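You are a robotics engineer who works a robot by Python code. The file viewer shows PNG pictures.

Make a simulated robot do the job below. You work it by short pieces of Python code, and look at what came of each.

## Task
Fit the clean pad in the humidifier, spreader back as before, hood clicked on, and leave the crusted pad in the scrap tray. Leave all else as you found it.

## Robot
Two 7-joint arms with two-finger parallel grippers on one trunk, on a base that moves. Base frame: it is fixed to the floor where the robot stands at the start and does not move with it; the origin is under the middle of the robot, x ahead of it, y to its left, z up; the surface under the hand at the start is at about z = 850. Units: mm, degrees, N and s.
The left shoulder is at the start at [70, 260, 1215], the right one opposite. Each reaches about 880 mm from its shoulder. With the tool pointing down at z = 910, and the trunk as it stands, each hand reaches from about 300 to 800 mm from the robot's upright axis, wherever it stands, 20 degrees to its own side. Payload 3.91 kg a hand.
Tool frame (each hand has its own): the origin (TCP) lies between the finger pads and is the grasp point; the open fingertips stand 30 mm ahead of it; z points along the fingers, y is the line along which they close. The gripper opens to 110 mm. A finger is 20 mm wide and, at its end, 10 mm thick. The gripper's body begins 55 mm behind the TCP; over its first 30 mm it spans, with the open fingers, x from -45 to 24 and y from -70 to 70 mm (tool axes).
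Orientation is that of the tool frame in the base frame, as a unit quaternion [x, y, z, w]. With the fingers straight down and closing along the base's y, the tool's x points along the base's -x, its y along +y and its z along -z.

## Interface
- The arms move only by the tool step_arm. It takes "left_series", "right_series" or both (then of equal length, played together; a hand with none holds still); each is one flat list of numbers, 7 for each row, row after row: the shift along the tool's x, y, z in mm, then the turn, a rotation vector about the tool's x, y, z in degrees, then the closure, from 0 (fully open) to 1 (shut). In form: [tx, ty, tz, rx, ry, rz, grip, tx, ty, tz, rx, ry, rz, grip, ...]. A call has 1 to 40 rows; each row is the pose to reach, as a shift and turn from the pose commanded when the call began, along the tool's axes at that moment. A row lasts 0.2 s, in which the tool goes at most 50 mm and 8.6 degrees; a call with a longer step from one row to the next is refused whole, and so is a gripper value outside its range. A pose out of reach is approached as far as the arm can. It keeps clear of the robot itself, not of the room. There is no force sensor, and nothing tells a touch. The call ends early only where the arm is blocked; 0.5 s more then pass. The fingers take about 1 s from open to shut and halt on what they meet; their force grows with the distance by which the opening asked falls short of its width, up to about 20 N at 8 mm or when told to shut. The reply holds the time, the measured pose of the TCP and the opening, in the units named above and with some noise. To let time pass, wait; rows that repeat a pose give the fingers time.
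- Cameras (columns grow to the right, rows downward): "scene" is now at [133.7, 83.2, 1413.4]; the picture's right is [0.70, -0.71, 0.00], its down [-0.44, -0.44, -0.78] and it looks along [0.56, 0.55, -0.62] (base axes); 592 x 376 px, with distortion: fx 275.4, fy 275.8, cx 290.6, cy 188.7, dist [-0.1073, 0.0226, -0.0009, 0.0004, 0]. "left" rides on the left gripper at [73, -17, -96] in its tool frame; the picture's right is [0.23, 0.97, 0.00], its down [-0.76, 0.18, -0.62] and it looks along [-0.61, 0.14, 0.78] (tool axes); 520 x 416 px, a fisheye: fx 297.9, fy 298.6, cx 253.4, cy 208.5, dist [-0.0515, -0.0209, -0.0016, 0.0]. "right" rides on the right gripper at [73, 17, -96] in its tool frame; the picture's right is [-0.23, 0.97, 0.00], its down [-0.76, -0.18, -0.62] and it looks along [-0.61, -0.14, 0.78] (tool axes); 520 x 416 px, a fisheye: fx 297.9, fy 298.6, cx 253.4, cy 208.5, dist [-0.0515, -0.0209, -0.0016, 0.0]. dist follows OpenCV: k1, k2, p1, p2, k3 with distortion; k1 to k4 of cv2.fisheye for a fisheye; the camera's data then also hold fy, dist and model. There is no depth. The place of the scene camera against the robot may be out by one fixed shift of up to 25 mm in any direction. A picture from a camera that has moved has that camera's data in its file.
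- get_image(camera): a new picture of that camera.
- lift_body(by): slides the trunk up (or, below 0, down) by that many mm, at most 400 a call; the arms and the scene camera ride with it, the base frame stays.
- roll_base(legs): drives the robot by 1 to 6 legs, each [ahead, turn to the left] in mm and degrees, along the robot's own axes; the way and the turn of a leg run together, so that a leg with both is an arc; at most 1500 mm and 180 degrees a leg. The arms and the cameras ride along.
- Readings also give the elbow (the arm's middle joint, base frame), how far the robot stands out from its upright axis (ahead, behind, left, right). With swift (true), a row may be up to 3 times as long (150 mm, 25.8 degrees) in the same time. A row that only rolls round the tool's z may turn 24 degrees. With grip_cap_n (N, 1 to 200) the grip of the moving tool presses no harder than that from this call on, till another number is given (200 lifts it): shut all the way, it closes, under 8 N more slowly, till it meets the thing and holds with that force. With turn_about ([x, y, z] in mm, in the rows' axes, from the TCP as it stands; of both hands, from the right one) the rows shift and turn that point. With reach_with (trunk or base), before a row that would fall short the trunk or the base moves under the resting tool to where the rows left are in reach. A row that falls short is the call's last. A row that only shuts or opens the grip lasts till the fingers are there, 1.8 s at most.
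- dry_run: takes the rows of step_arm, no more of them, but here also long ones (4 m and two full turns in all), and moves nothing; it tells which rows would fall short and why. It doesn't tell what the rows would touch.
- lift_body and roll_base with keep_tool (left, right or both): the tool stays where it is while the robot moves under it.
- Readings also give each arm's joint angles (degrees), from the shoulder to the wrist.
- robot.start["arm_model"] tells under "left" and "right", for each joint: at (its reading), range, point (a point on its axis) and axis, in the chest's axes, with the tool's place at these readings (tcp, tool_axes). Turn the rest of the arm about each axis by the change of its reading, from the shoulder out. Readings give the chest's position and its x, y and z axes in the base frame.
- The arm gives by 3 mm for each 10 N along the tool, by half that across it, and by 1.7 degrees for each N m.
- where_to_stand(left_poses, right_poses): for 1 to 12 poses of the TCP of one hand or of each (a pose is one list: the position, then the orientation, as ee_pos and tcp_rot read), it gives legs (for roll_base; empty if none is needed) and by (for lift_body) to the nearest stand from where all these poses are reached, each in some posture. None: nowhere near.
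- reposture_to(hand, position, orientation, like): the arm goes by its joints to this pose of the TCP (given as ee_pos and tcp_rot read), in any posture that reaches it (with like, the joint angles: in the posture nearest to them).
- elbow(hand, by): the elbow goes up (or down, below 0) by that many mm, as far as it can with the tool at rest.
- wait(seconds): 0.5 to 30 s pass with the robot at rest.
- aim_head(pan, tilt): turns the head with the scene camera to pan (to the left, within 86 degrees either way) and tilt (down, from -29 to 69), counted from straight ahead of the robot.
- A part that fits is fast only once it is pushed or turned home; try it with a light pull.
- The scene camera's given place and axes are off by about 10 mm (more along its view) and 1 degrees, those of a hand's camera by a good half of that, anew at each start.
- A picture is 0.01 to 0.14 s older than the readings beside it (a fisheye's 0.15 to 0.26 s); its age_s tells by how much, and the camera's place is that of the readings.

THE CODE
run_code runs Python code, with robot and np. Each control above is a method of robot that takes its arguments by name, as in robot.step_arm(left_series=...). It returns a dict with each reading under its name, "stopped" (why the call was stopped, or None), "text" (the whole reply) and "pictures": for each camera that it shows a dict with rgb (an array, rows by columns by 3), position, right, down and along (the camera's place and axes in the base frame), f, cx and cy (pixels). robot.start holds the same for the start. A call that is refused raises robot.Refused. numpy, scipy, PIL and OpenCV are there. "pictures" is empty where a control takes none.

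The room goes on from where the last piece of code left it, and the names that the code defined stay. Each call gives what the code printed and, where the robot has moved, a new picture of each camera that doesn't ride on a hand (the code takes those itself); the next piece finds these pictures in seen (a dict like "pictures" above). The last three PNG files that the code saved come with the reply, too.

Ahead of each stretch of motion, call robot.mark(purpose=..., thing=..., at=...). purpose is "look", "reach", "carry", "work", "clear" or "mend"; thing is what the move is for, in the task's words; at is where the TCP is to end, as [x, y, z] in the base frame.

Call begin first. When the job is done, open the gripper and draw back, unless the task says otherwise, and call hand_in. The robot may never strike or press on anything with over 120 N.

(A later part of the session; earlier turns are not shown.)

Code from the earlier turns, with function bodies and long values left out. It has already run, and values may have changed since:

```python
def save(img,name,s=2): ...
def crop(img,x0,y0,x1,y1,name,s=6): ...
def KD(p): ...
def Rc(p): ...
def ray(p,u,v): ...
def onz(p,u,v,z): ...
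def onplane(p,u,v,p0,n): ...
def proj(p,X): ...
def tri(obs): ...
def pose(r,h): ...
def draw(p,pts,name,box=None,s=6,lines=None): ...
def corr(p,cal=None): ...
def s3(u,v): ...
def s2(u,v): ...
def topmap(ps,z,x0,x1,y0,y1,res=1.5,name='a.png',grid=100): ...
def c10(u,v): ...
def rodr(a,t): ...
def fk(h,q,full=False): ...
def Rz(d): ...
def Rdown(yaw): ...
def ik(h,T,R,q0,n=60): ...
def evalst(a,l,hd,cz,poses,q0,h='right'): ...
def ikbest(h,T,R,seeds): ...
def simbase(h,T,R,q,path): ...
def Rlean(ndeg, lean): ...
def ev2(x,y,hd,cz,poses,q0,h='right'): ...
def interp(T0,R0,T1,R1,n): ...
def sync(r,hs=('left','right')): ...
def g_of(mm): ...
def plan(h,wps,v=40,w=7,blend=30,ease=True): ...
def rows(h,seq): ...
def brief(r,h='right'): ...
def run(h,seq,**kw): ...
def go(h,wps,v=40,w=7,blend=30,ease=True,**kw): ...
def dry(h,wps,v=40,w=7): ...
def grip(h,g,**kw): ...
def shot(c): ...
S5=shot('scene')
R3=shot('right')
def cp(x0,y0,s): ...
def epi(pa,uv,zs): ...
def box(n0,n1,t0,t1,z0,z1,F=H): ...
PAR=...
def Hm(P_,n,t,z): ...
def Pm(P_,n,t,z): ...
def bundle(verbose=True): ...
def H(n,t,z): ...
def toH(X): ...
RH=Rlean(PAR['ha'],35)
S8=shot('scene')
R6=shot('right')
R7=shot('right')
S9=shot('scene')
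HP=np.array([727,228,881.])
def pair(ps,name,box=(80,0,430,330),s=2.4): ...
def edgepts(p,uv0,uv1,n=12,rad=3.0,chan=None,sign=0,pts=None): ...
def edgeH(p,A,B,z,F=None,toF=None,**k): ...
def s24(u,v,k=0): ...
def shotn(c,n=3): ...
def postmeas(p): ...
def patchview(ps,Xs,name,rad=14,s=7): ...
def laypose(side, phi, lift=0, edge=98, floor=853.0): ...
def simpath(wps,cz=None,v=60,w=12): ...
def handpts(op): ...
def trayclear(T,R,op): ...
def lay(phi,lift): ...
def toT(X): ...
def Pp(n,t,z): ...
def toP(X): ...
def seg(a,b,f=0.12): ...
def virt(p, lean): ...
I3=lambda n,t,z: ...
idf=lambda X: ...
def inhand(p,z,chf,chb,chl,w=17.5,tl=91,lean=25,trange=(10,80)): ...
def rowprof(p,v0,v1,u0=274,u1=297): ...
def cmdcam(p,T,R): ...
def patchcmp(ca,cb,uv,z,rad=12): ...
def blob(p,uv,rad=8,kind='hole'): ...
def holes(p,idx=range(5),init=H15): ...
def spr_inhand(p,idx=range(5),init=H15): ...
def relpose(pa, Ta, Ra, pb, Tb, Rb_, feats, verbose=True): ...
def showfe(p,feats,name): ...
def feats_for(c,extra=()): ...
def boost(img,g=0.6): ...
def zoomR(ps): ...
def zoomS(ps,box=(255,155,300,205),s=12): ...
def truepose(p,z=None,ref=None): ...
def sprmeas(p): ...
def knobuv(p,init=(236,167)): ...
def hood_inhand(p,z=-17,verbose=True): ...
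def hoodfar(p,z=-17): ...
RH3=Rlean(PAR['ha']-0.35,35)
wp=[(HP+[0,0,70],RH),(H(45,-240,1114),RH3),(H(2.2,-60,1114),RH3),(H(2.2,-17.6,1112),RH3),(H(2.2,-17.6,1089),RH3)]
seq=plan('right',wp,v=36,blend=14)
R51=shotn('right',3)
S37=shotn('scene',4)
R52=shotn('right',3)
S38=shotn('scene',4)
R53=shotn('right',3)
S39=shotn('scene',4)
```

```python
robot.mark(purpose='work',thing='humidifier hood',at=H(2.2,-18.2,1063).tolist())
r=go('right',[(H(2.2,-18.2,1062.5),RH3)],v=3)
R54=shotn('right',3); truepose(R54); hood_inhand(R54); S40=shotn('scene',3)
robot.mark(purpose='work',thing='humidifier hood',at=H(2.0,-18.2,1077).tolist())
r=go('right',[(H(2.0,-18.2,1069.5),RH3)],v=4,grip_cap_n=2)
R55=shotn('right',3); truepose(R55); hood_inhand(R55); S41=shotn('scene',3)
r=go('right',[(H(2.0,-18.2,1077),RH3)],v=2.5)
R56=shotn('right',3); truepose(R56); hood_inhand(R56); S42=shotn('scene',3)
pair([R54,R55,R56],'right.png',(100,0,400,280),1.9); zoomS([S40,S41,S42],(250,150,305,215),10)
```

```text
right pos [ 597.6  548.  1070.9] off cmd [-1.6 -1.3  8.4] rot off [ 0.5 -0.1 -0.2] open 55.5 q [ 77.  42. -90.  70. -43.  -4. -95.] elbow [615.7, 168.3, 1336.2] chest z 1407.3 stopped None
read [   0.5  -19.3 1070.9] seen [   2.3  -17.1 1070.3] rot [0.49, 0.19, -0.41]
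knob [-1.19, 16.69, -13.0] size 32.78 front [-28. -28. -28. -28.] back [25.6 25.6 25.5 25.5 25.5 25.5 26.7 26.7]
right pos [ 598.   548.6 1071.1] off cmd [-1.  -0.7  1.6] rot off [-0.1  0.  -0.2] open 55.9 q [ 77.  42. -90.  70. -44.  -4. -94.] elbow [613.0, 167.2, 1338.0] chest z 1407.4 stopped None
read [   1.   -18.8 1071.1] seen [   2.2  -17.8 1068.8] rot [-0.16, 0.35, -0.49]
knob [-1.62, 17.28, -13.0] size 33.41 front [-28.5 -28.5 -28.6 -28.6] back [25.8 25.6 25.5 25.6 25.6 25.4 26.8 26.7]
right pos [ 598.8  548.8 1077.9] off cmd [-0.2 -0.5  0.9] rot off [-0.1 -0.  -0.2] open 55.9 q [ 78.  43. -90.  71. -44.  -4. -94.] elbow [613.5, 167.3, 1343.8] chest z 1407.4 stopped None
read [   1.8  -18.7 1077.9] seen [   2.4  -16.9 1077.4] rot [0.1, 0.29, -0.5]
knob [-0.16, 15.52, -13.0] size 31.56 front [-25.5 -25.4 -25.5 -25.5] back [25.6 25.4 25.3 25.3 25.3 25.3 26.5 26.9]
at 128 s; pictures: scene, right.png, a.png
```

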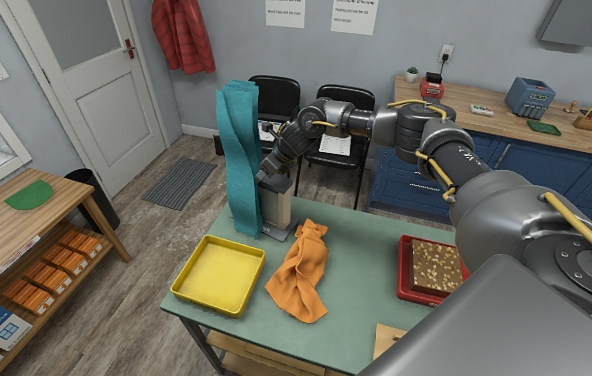

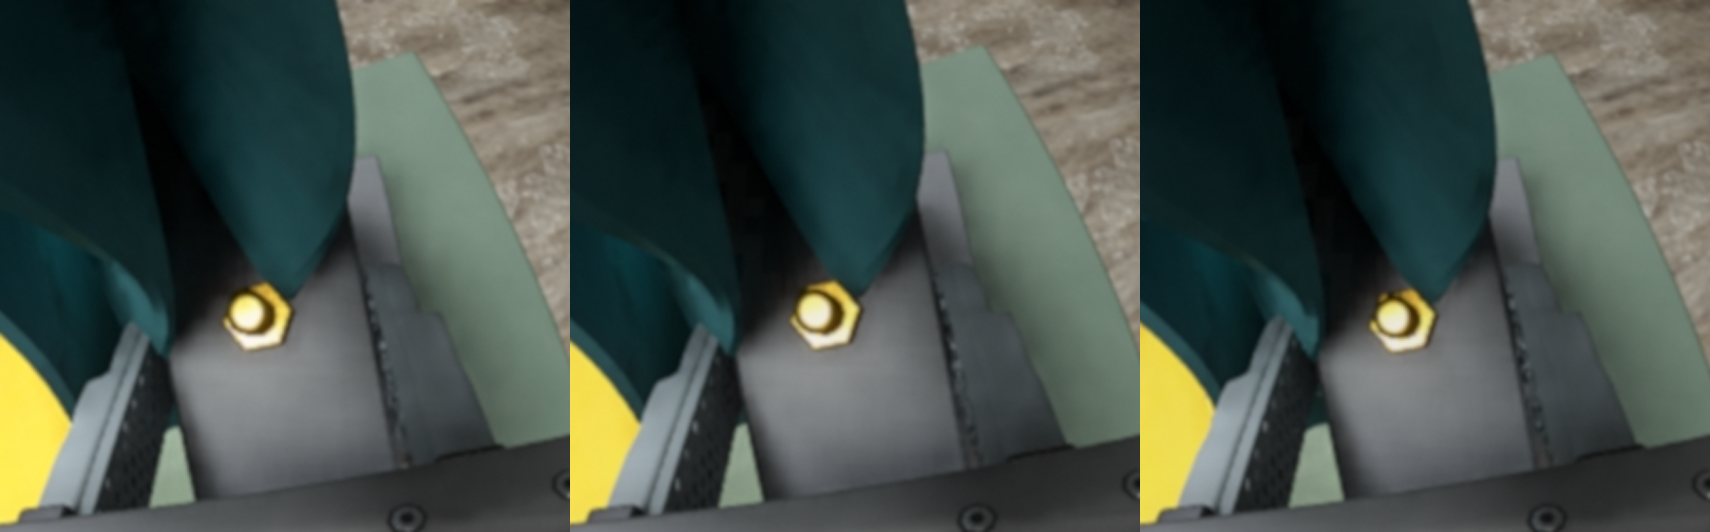

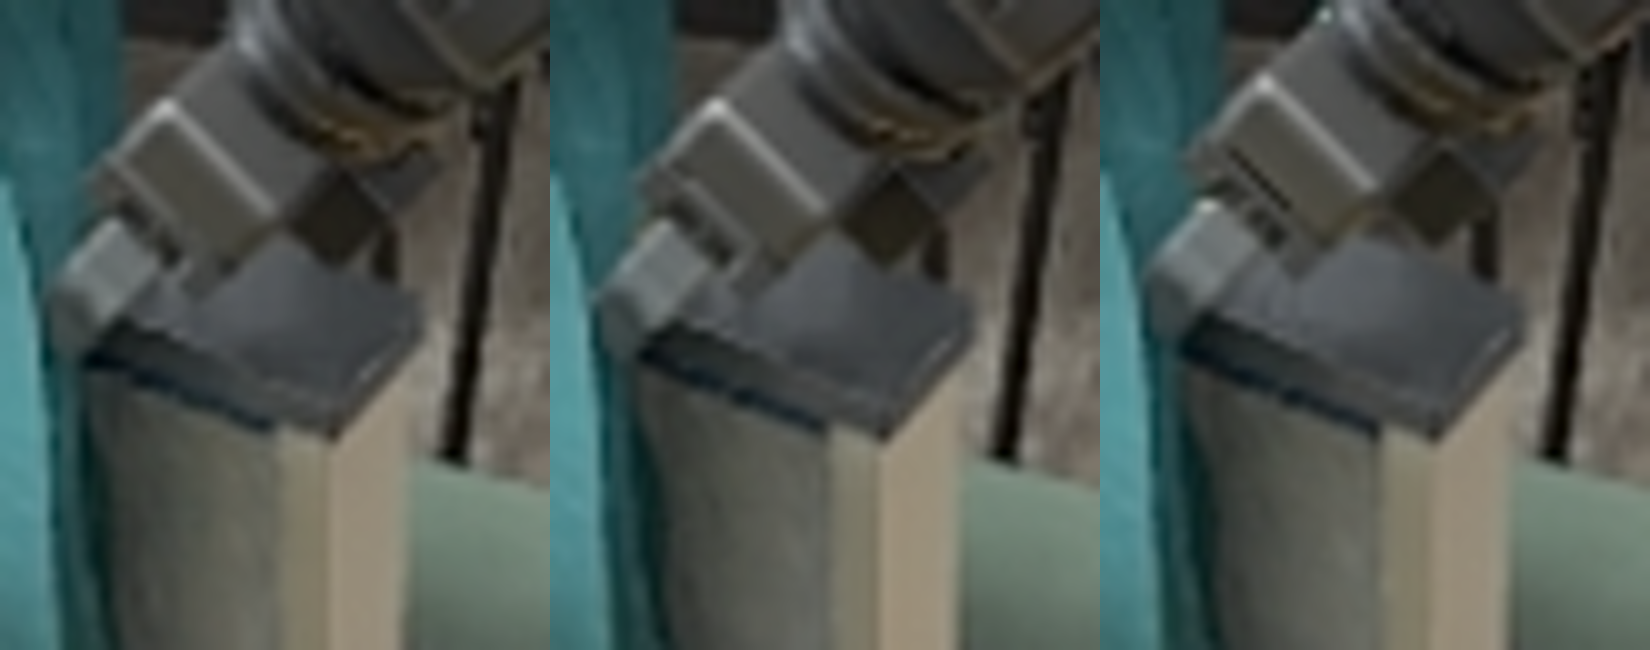

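```python
robot.mark(purpose='clear',thing='humidifier hood',at=[626,395,1160])
r=grip('right',g_of(74),grip_cap_n=200)
r=go('right',[(H(1,-45,1105),RH3,g_of(80)),([626,395,1160],Rlean(7.5,45),0.0)],v=32,blend=20)
R57=shotn('right',3); S43=shotn('scene',5)
pair([R3,R57],'right.png',(130,0,380,270),3.3); zoomS([S5,S43],(225,150,310,250),9)
cS=corr(S43)
for nm,p in dict(before=S5,after=S43).items():
    col=p['rgb'].astype(float).mean(2)
    print(nm,'chest z',p['r']['chest position'][2]); print(col[182:200,283:289].mean(1).round(0)); print(col[168:200,270:273].mean(1).round(0)); print(col[232:248,279:283].mean(1).round(0))
save(S43['rgb'],'scene.png',3)
```

```text
right pos [ 598.4  547.1 1078.2] off cmd [-0.6 -2.2  1.2] rot off [ 0.   0.  -0.2] open 74.2 q [ 78.  43. -90.  71. -44.  -4. -94.] elbow [615.0, 163.8, 1341.8] chest z 1407.4 stopped None
right pos [ 625.1  393.6 1160.9] off cmd [-0.9 -1.4  0.9] rot off [-0.1 -0.3 -0.2] open 108.3 q [ 76.  74. -84. 106. -39.  -6. -92.] elbow [667.8, -27.6, 1377.3] chest z 1407.4 stopped None
before chest z 1406.1
[128. 127. 123. 111. 102.  92.  86.  86.  84.  92. 101. 113. 123. 124. 124. 124. 124. 124.]
[ 36.  35.  40.  80. 102. 102. 102. 105. 109. 115. 119. 122. 125. 126. 124. 125. 134.  82.  54.  58.  56.  32.  22.  35.  35.  28.  29.  35.  39.  31.  31.  44.]
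[105. 110. 110. 116. 124. 126. 129. 129. 102.  75. 101. 120. 122. 123. 125. 132.]
after chest z 1407.4
[122. 122. 119. 108.  98.  87.  78.  74.  70.  69.  76.  83.  94.  97.  97.  98.  98.  99.]
[ 37.  36.  36.  58.  88.  94.  96.  99. 104. 109. 113. 116. 119. 120. 120. 119. 124. 106.  56.  54.  57.  42.  26.  45.  64.  67.  69.  71.  74.  74.  76.  79.]
[100. 105. 106. 112. 121. 123. 124. 126. 107.  70.  93. 118. 121. 121. 123. 131.]
at 132 s; pictures: scene, right.png, a.png, scene.png
```

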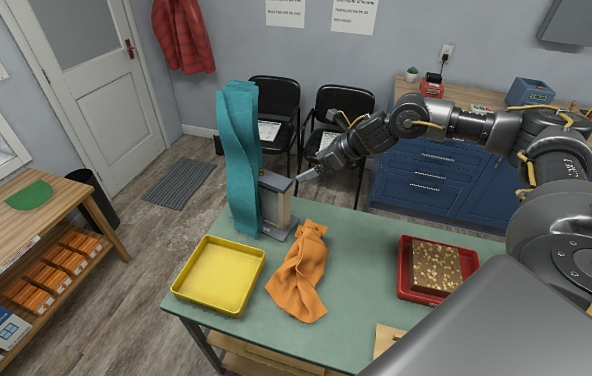

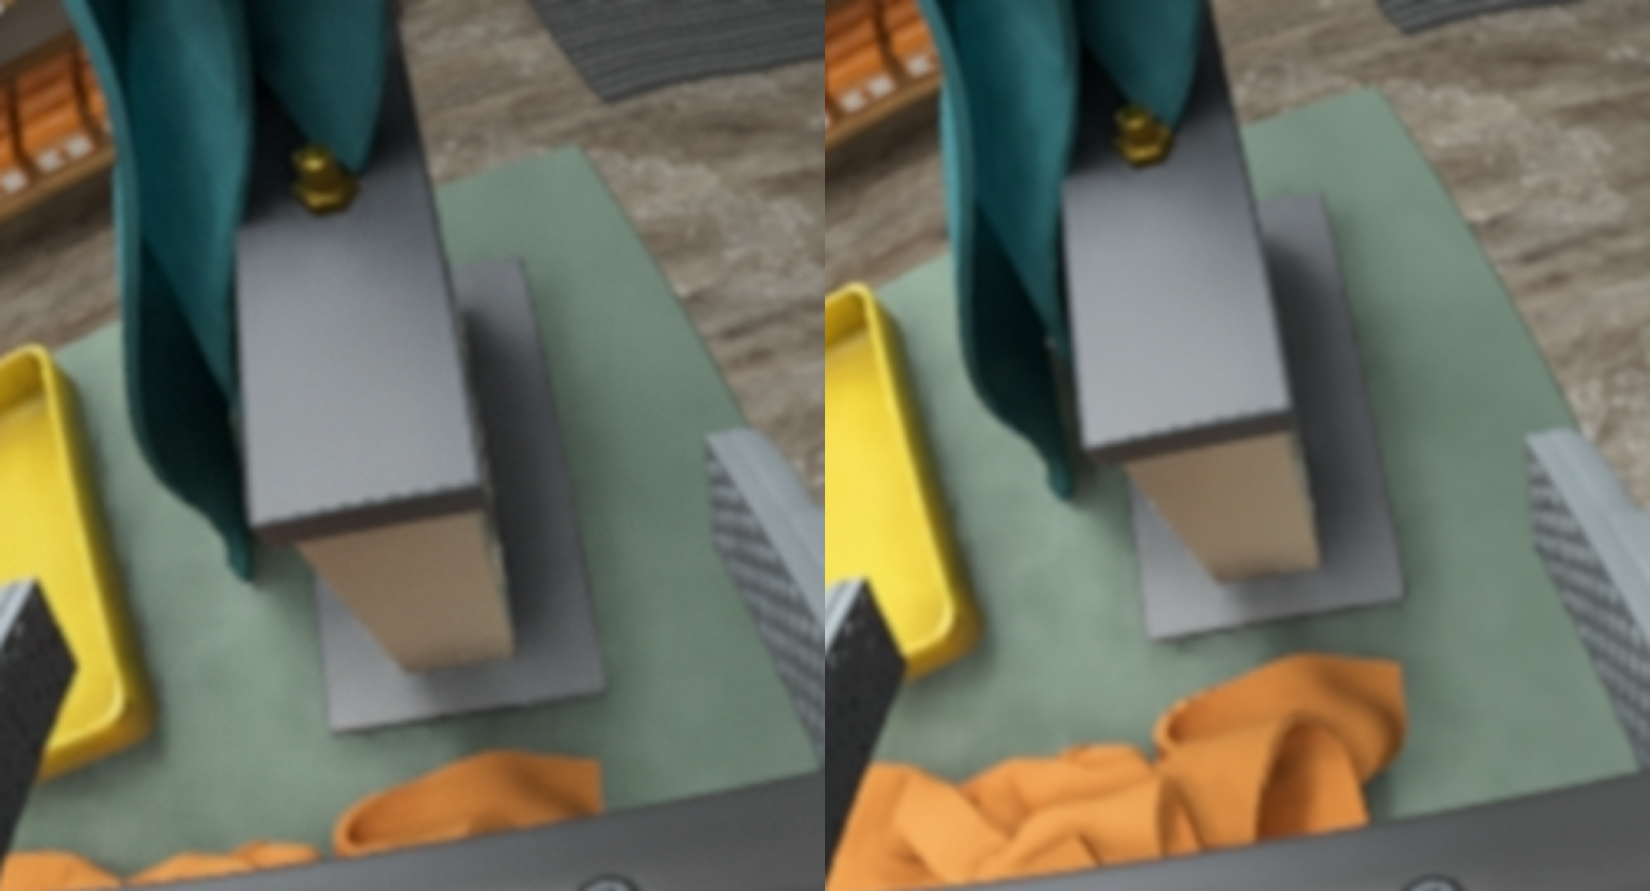

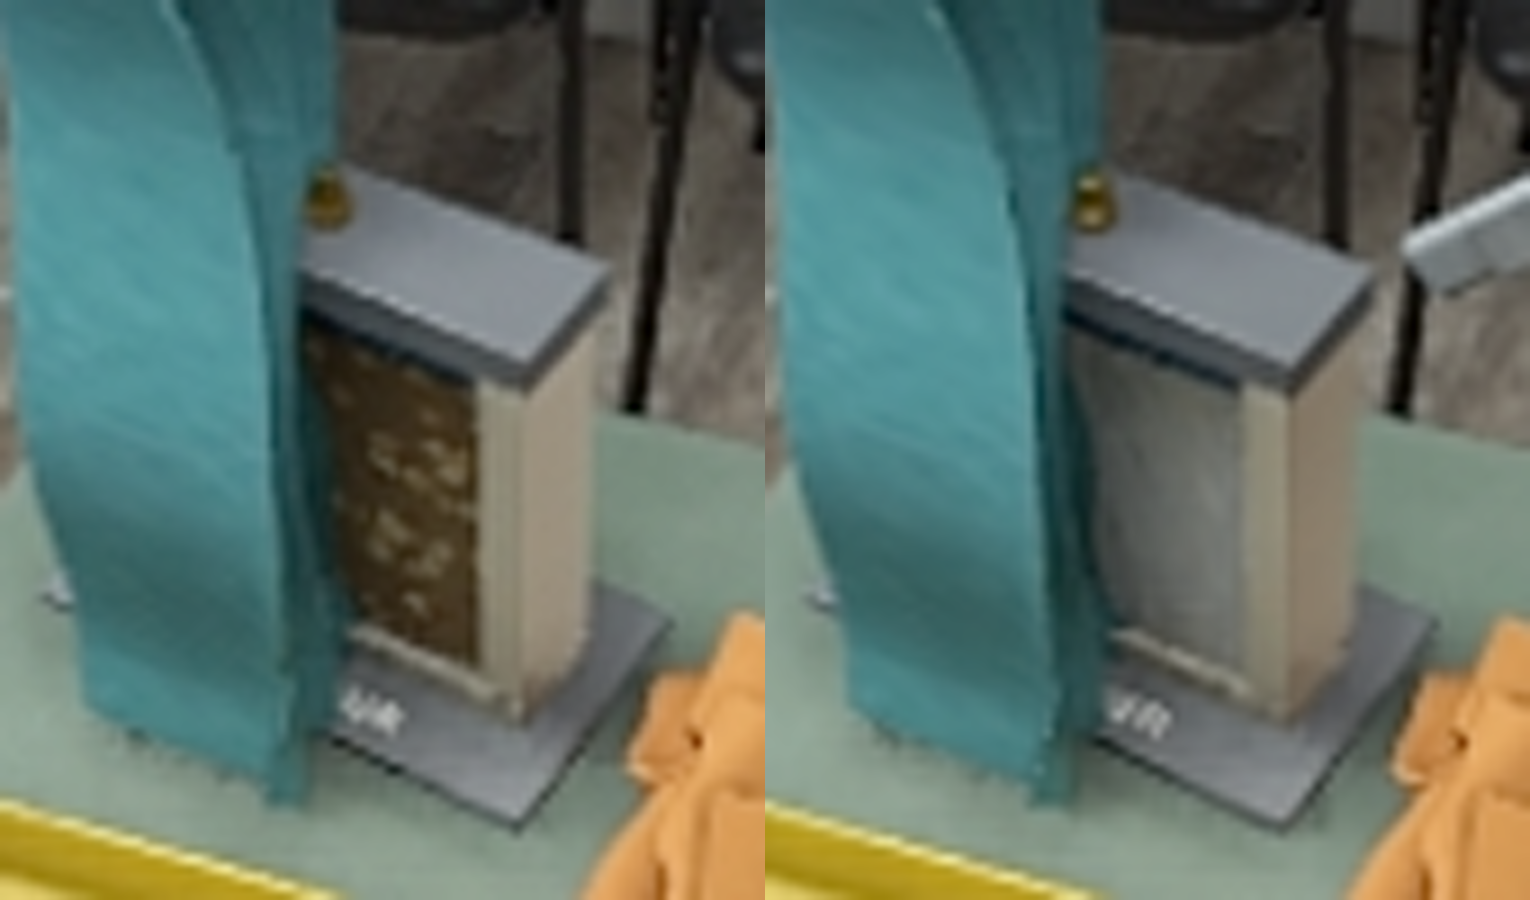

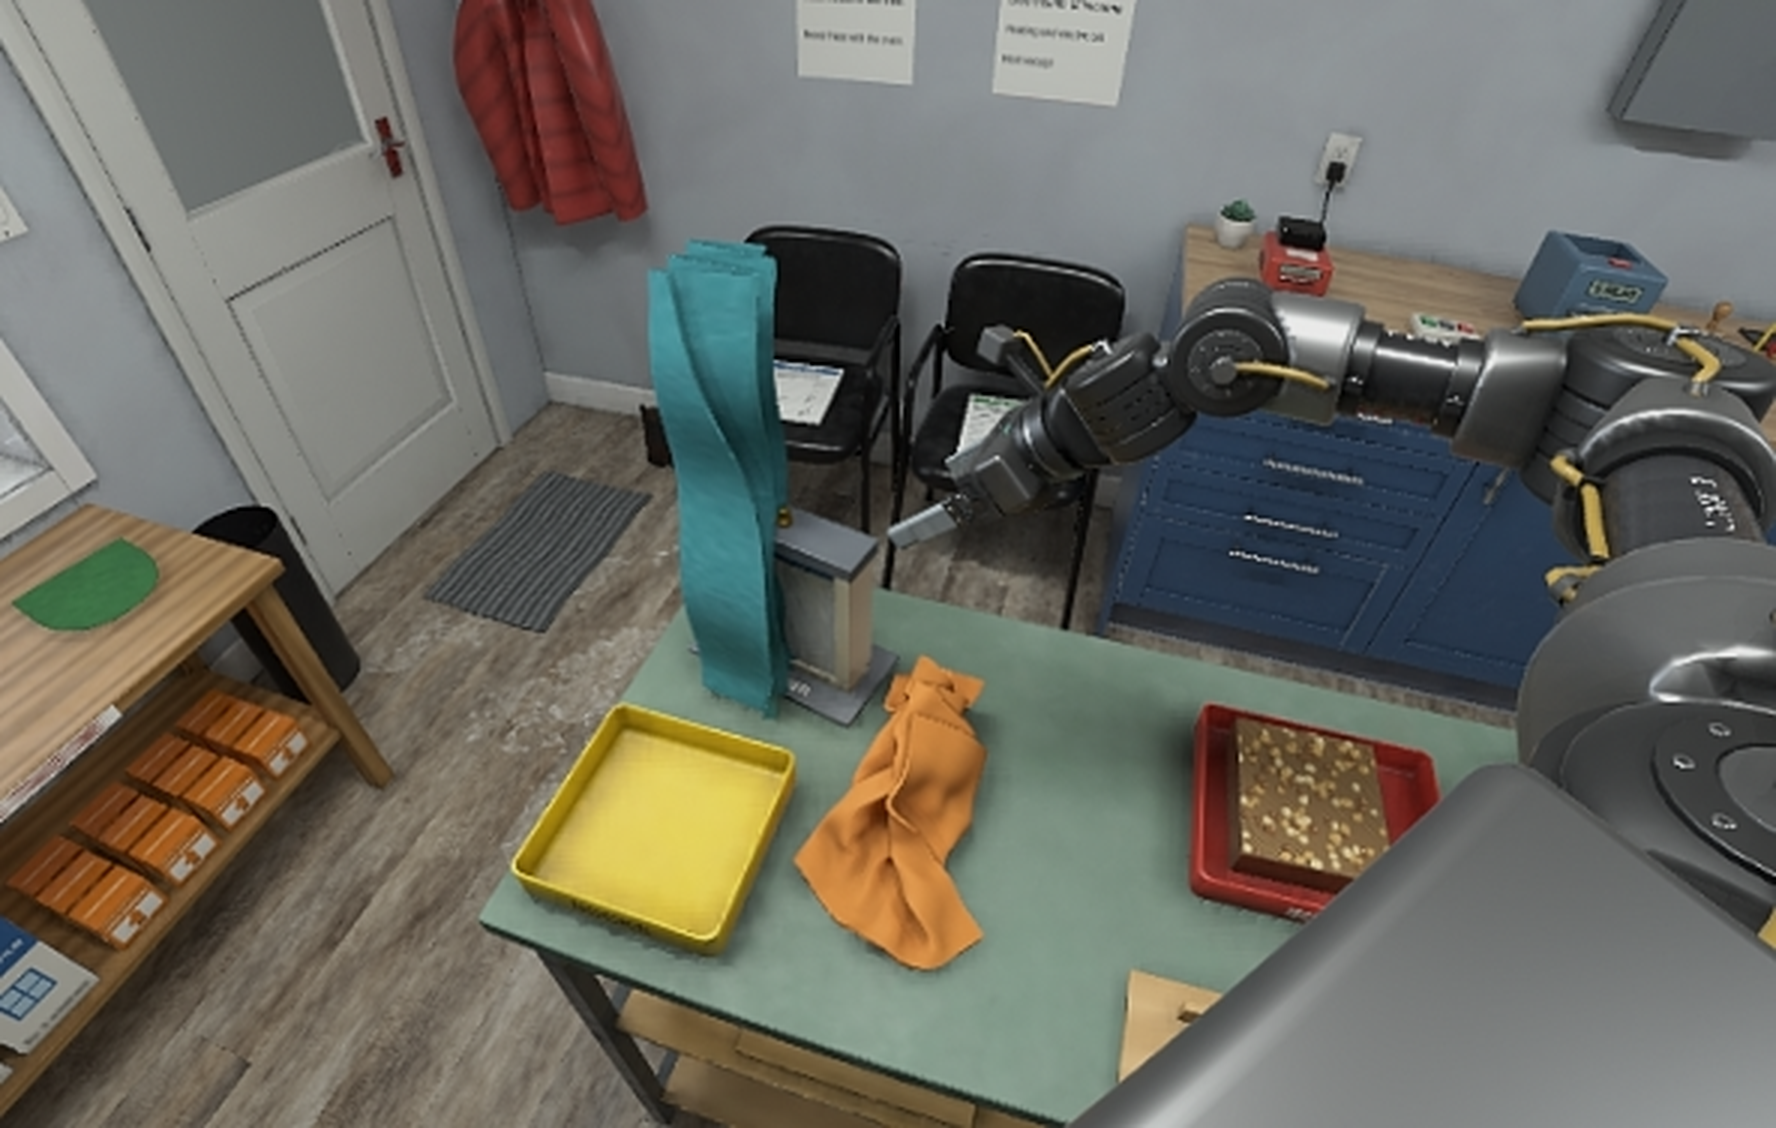

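Request:
hand_in()

```text
Handed in.
```

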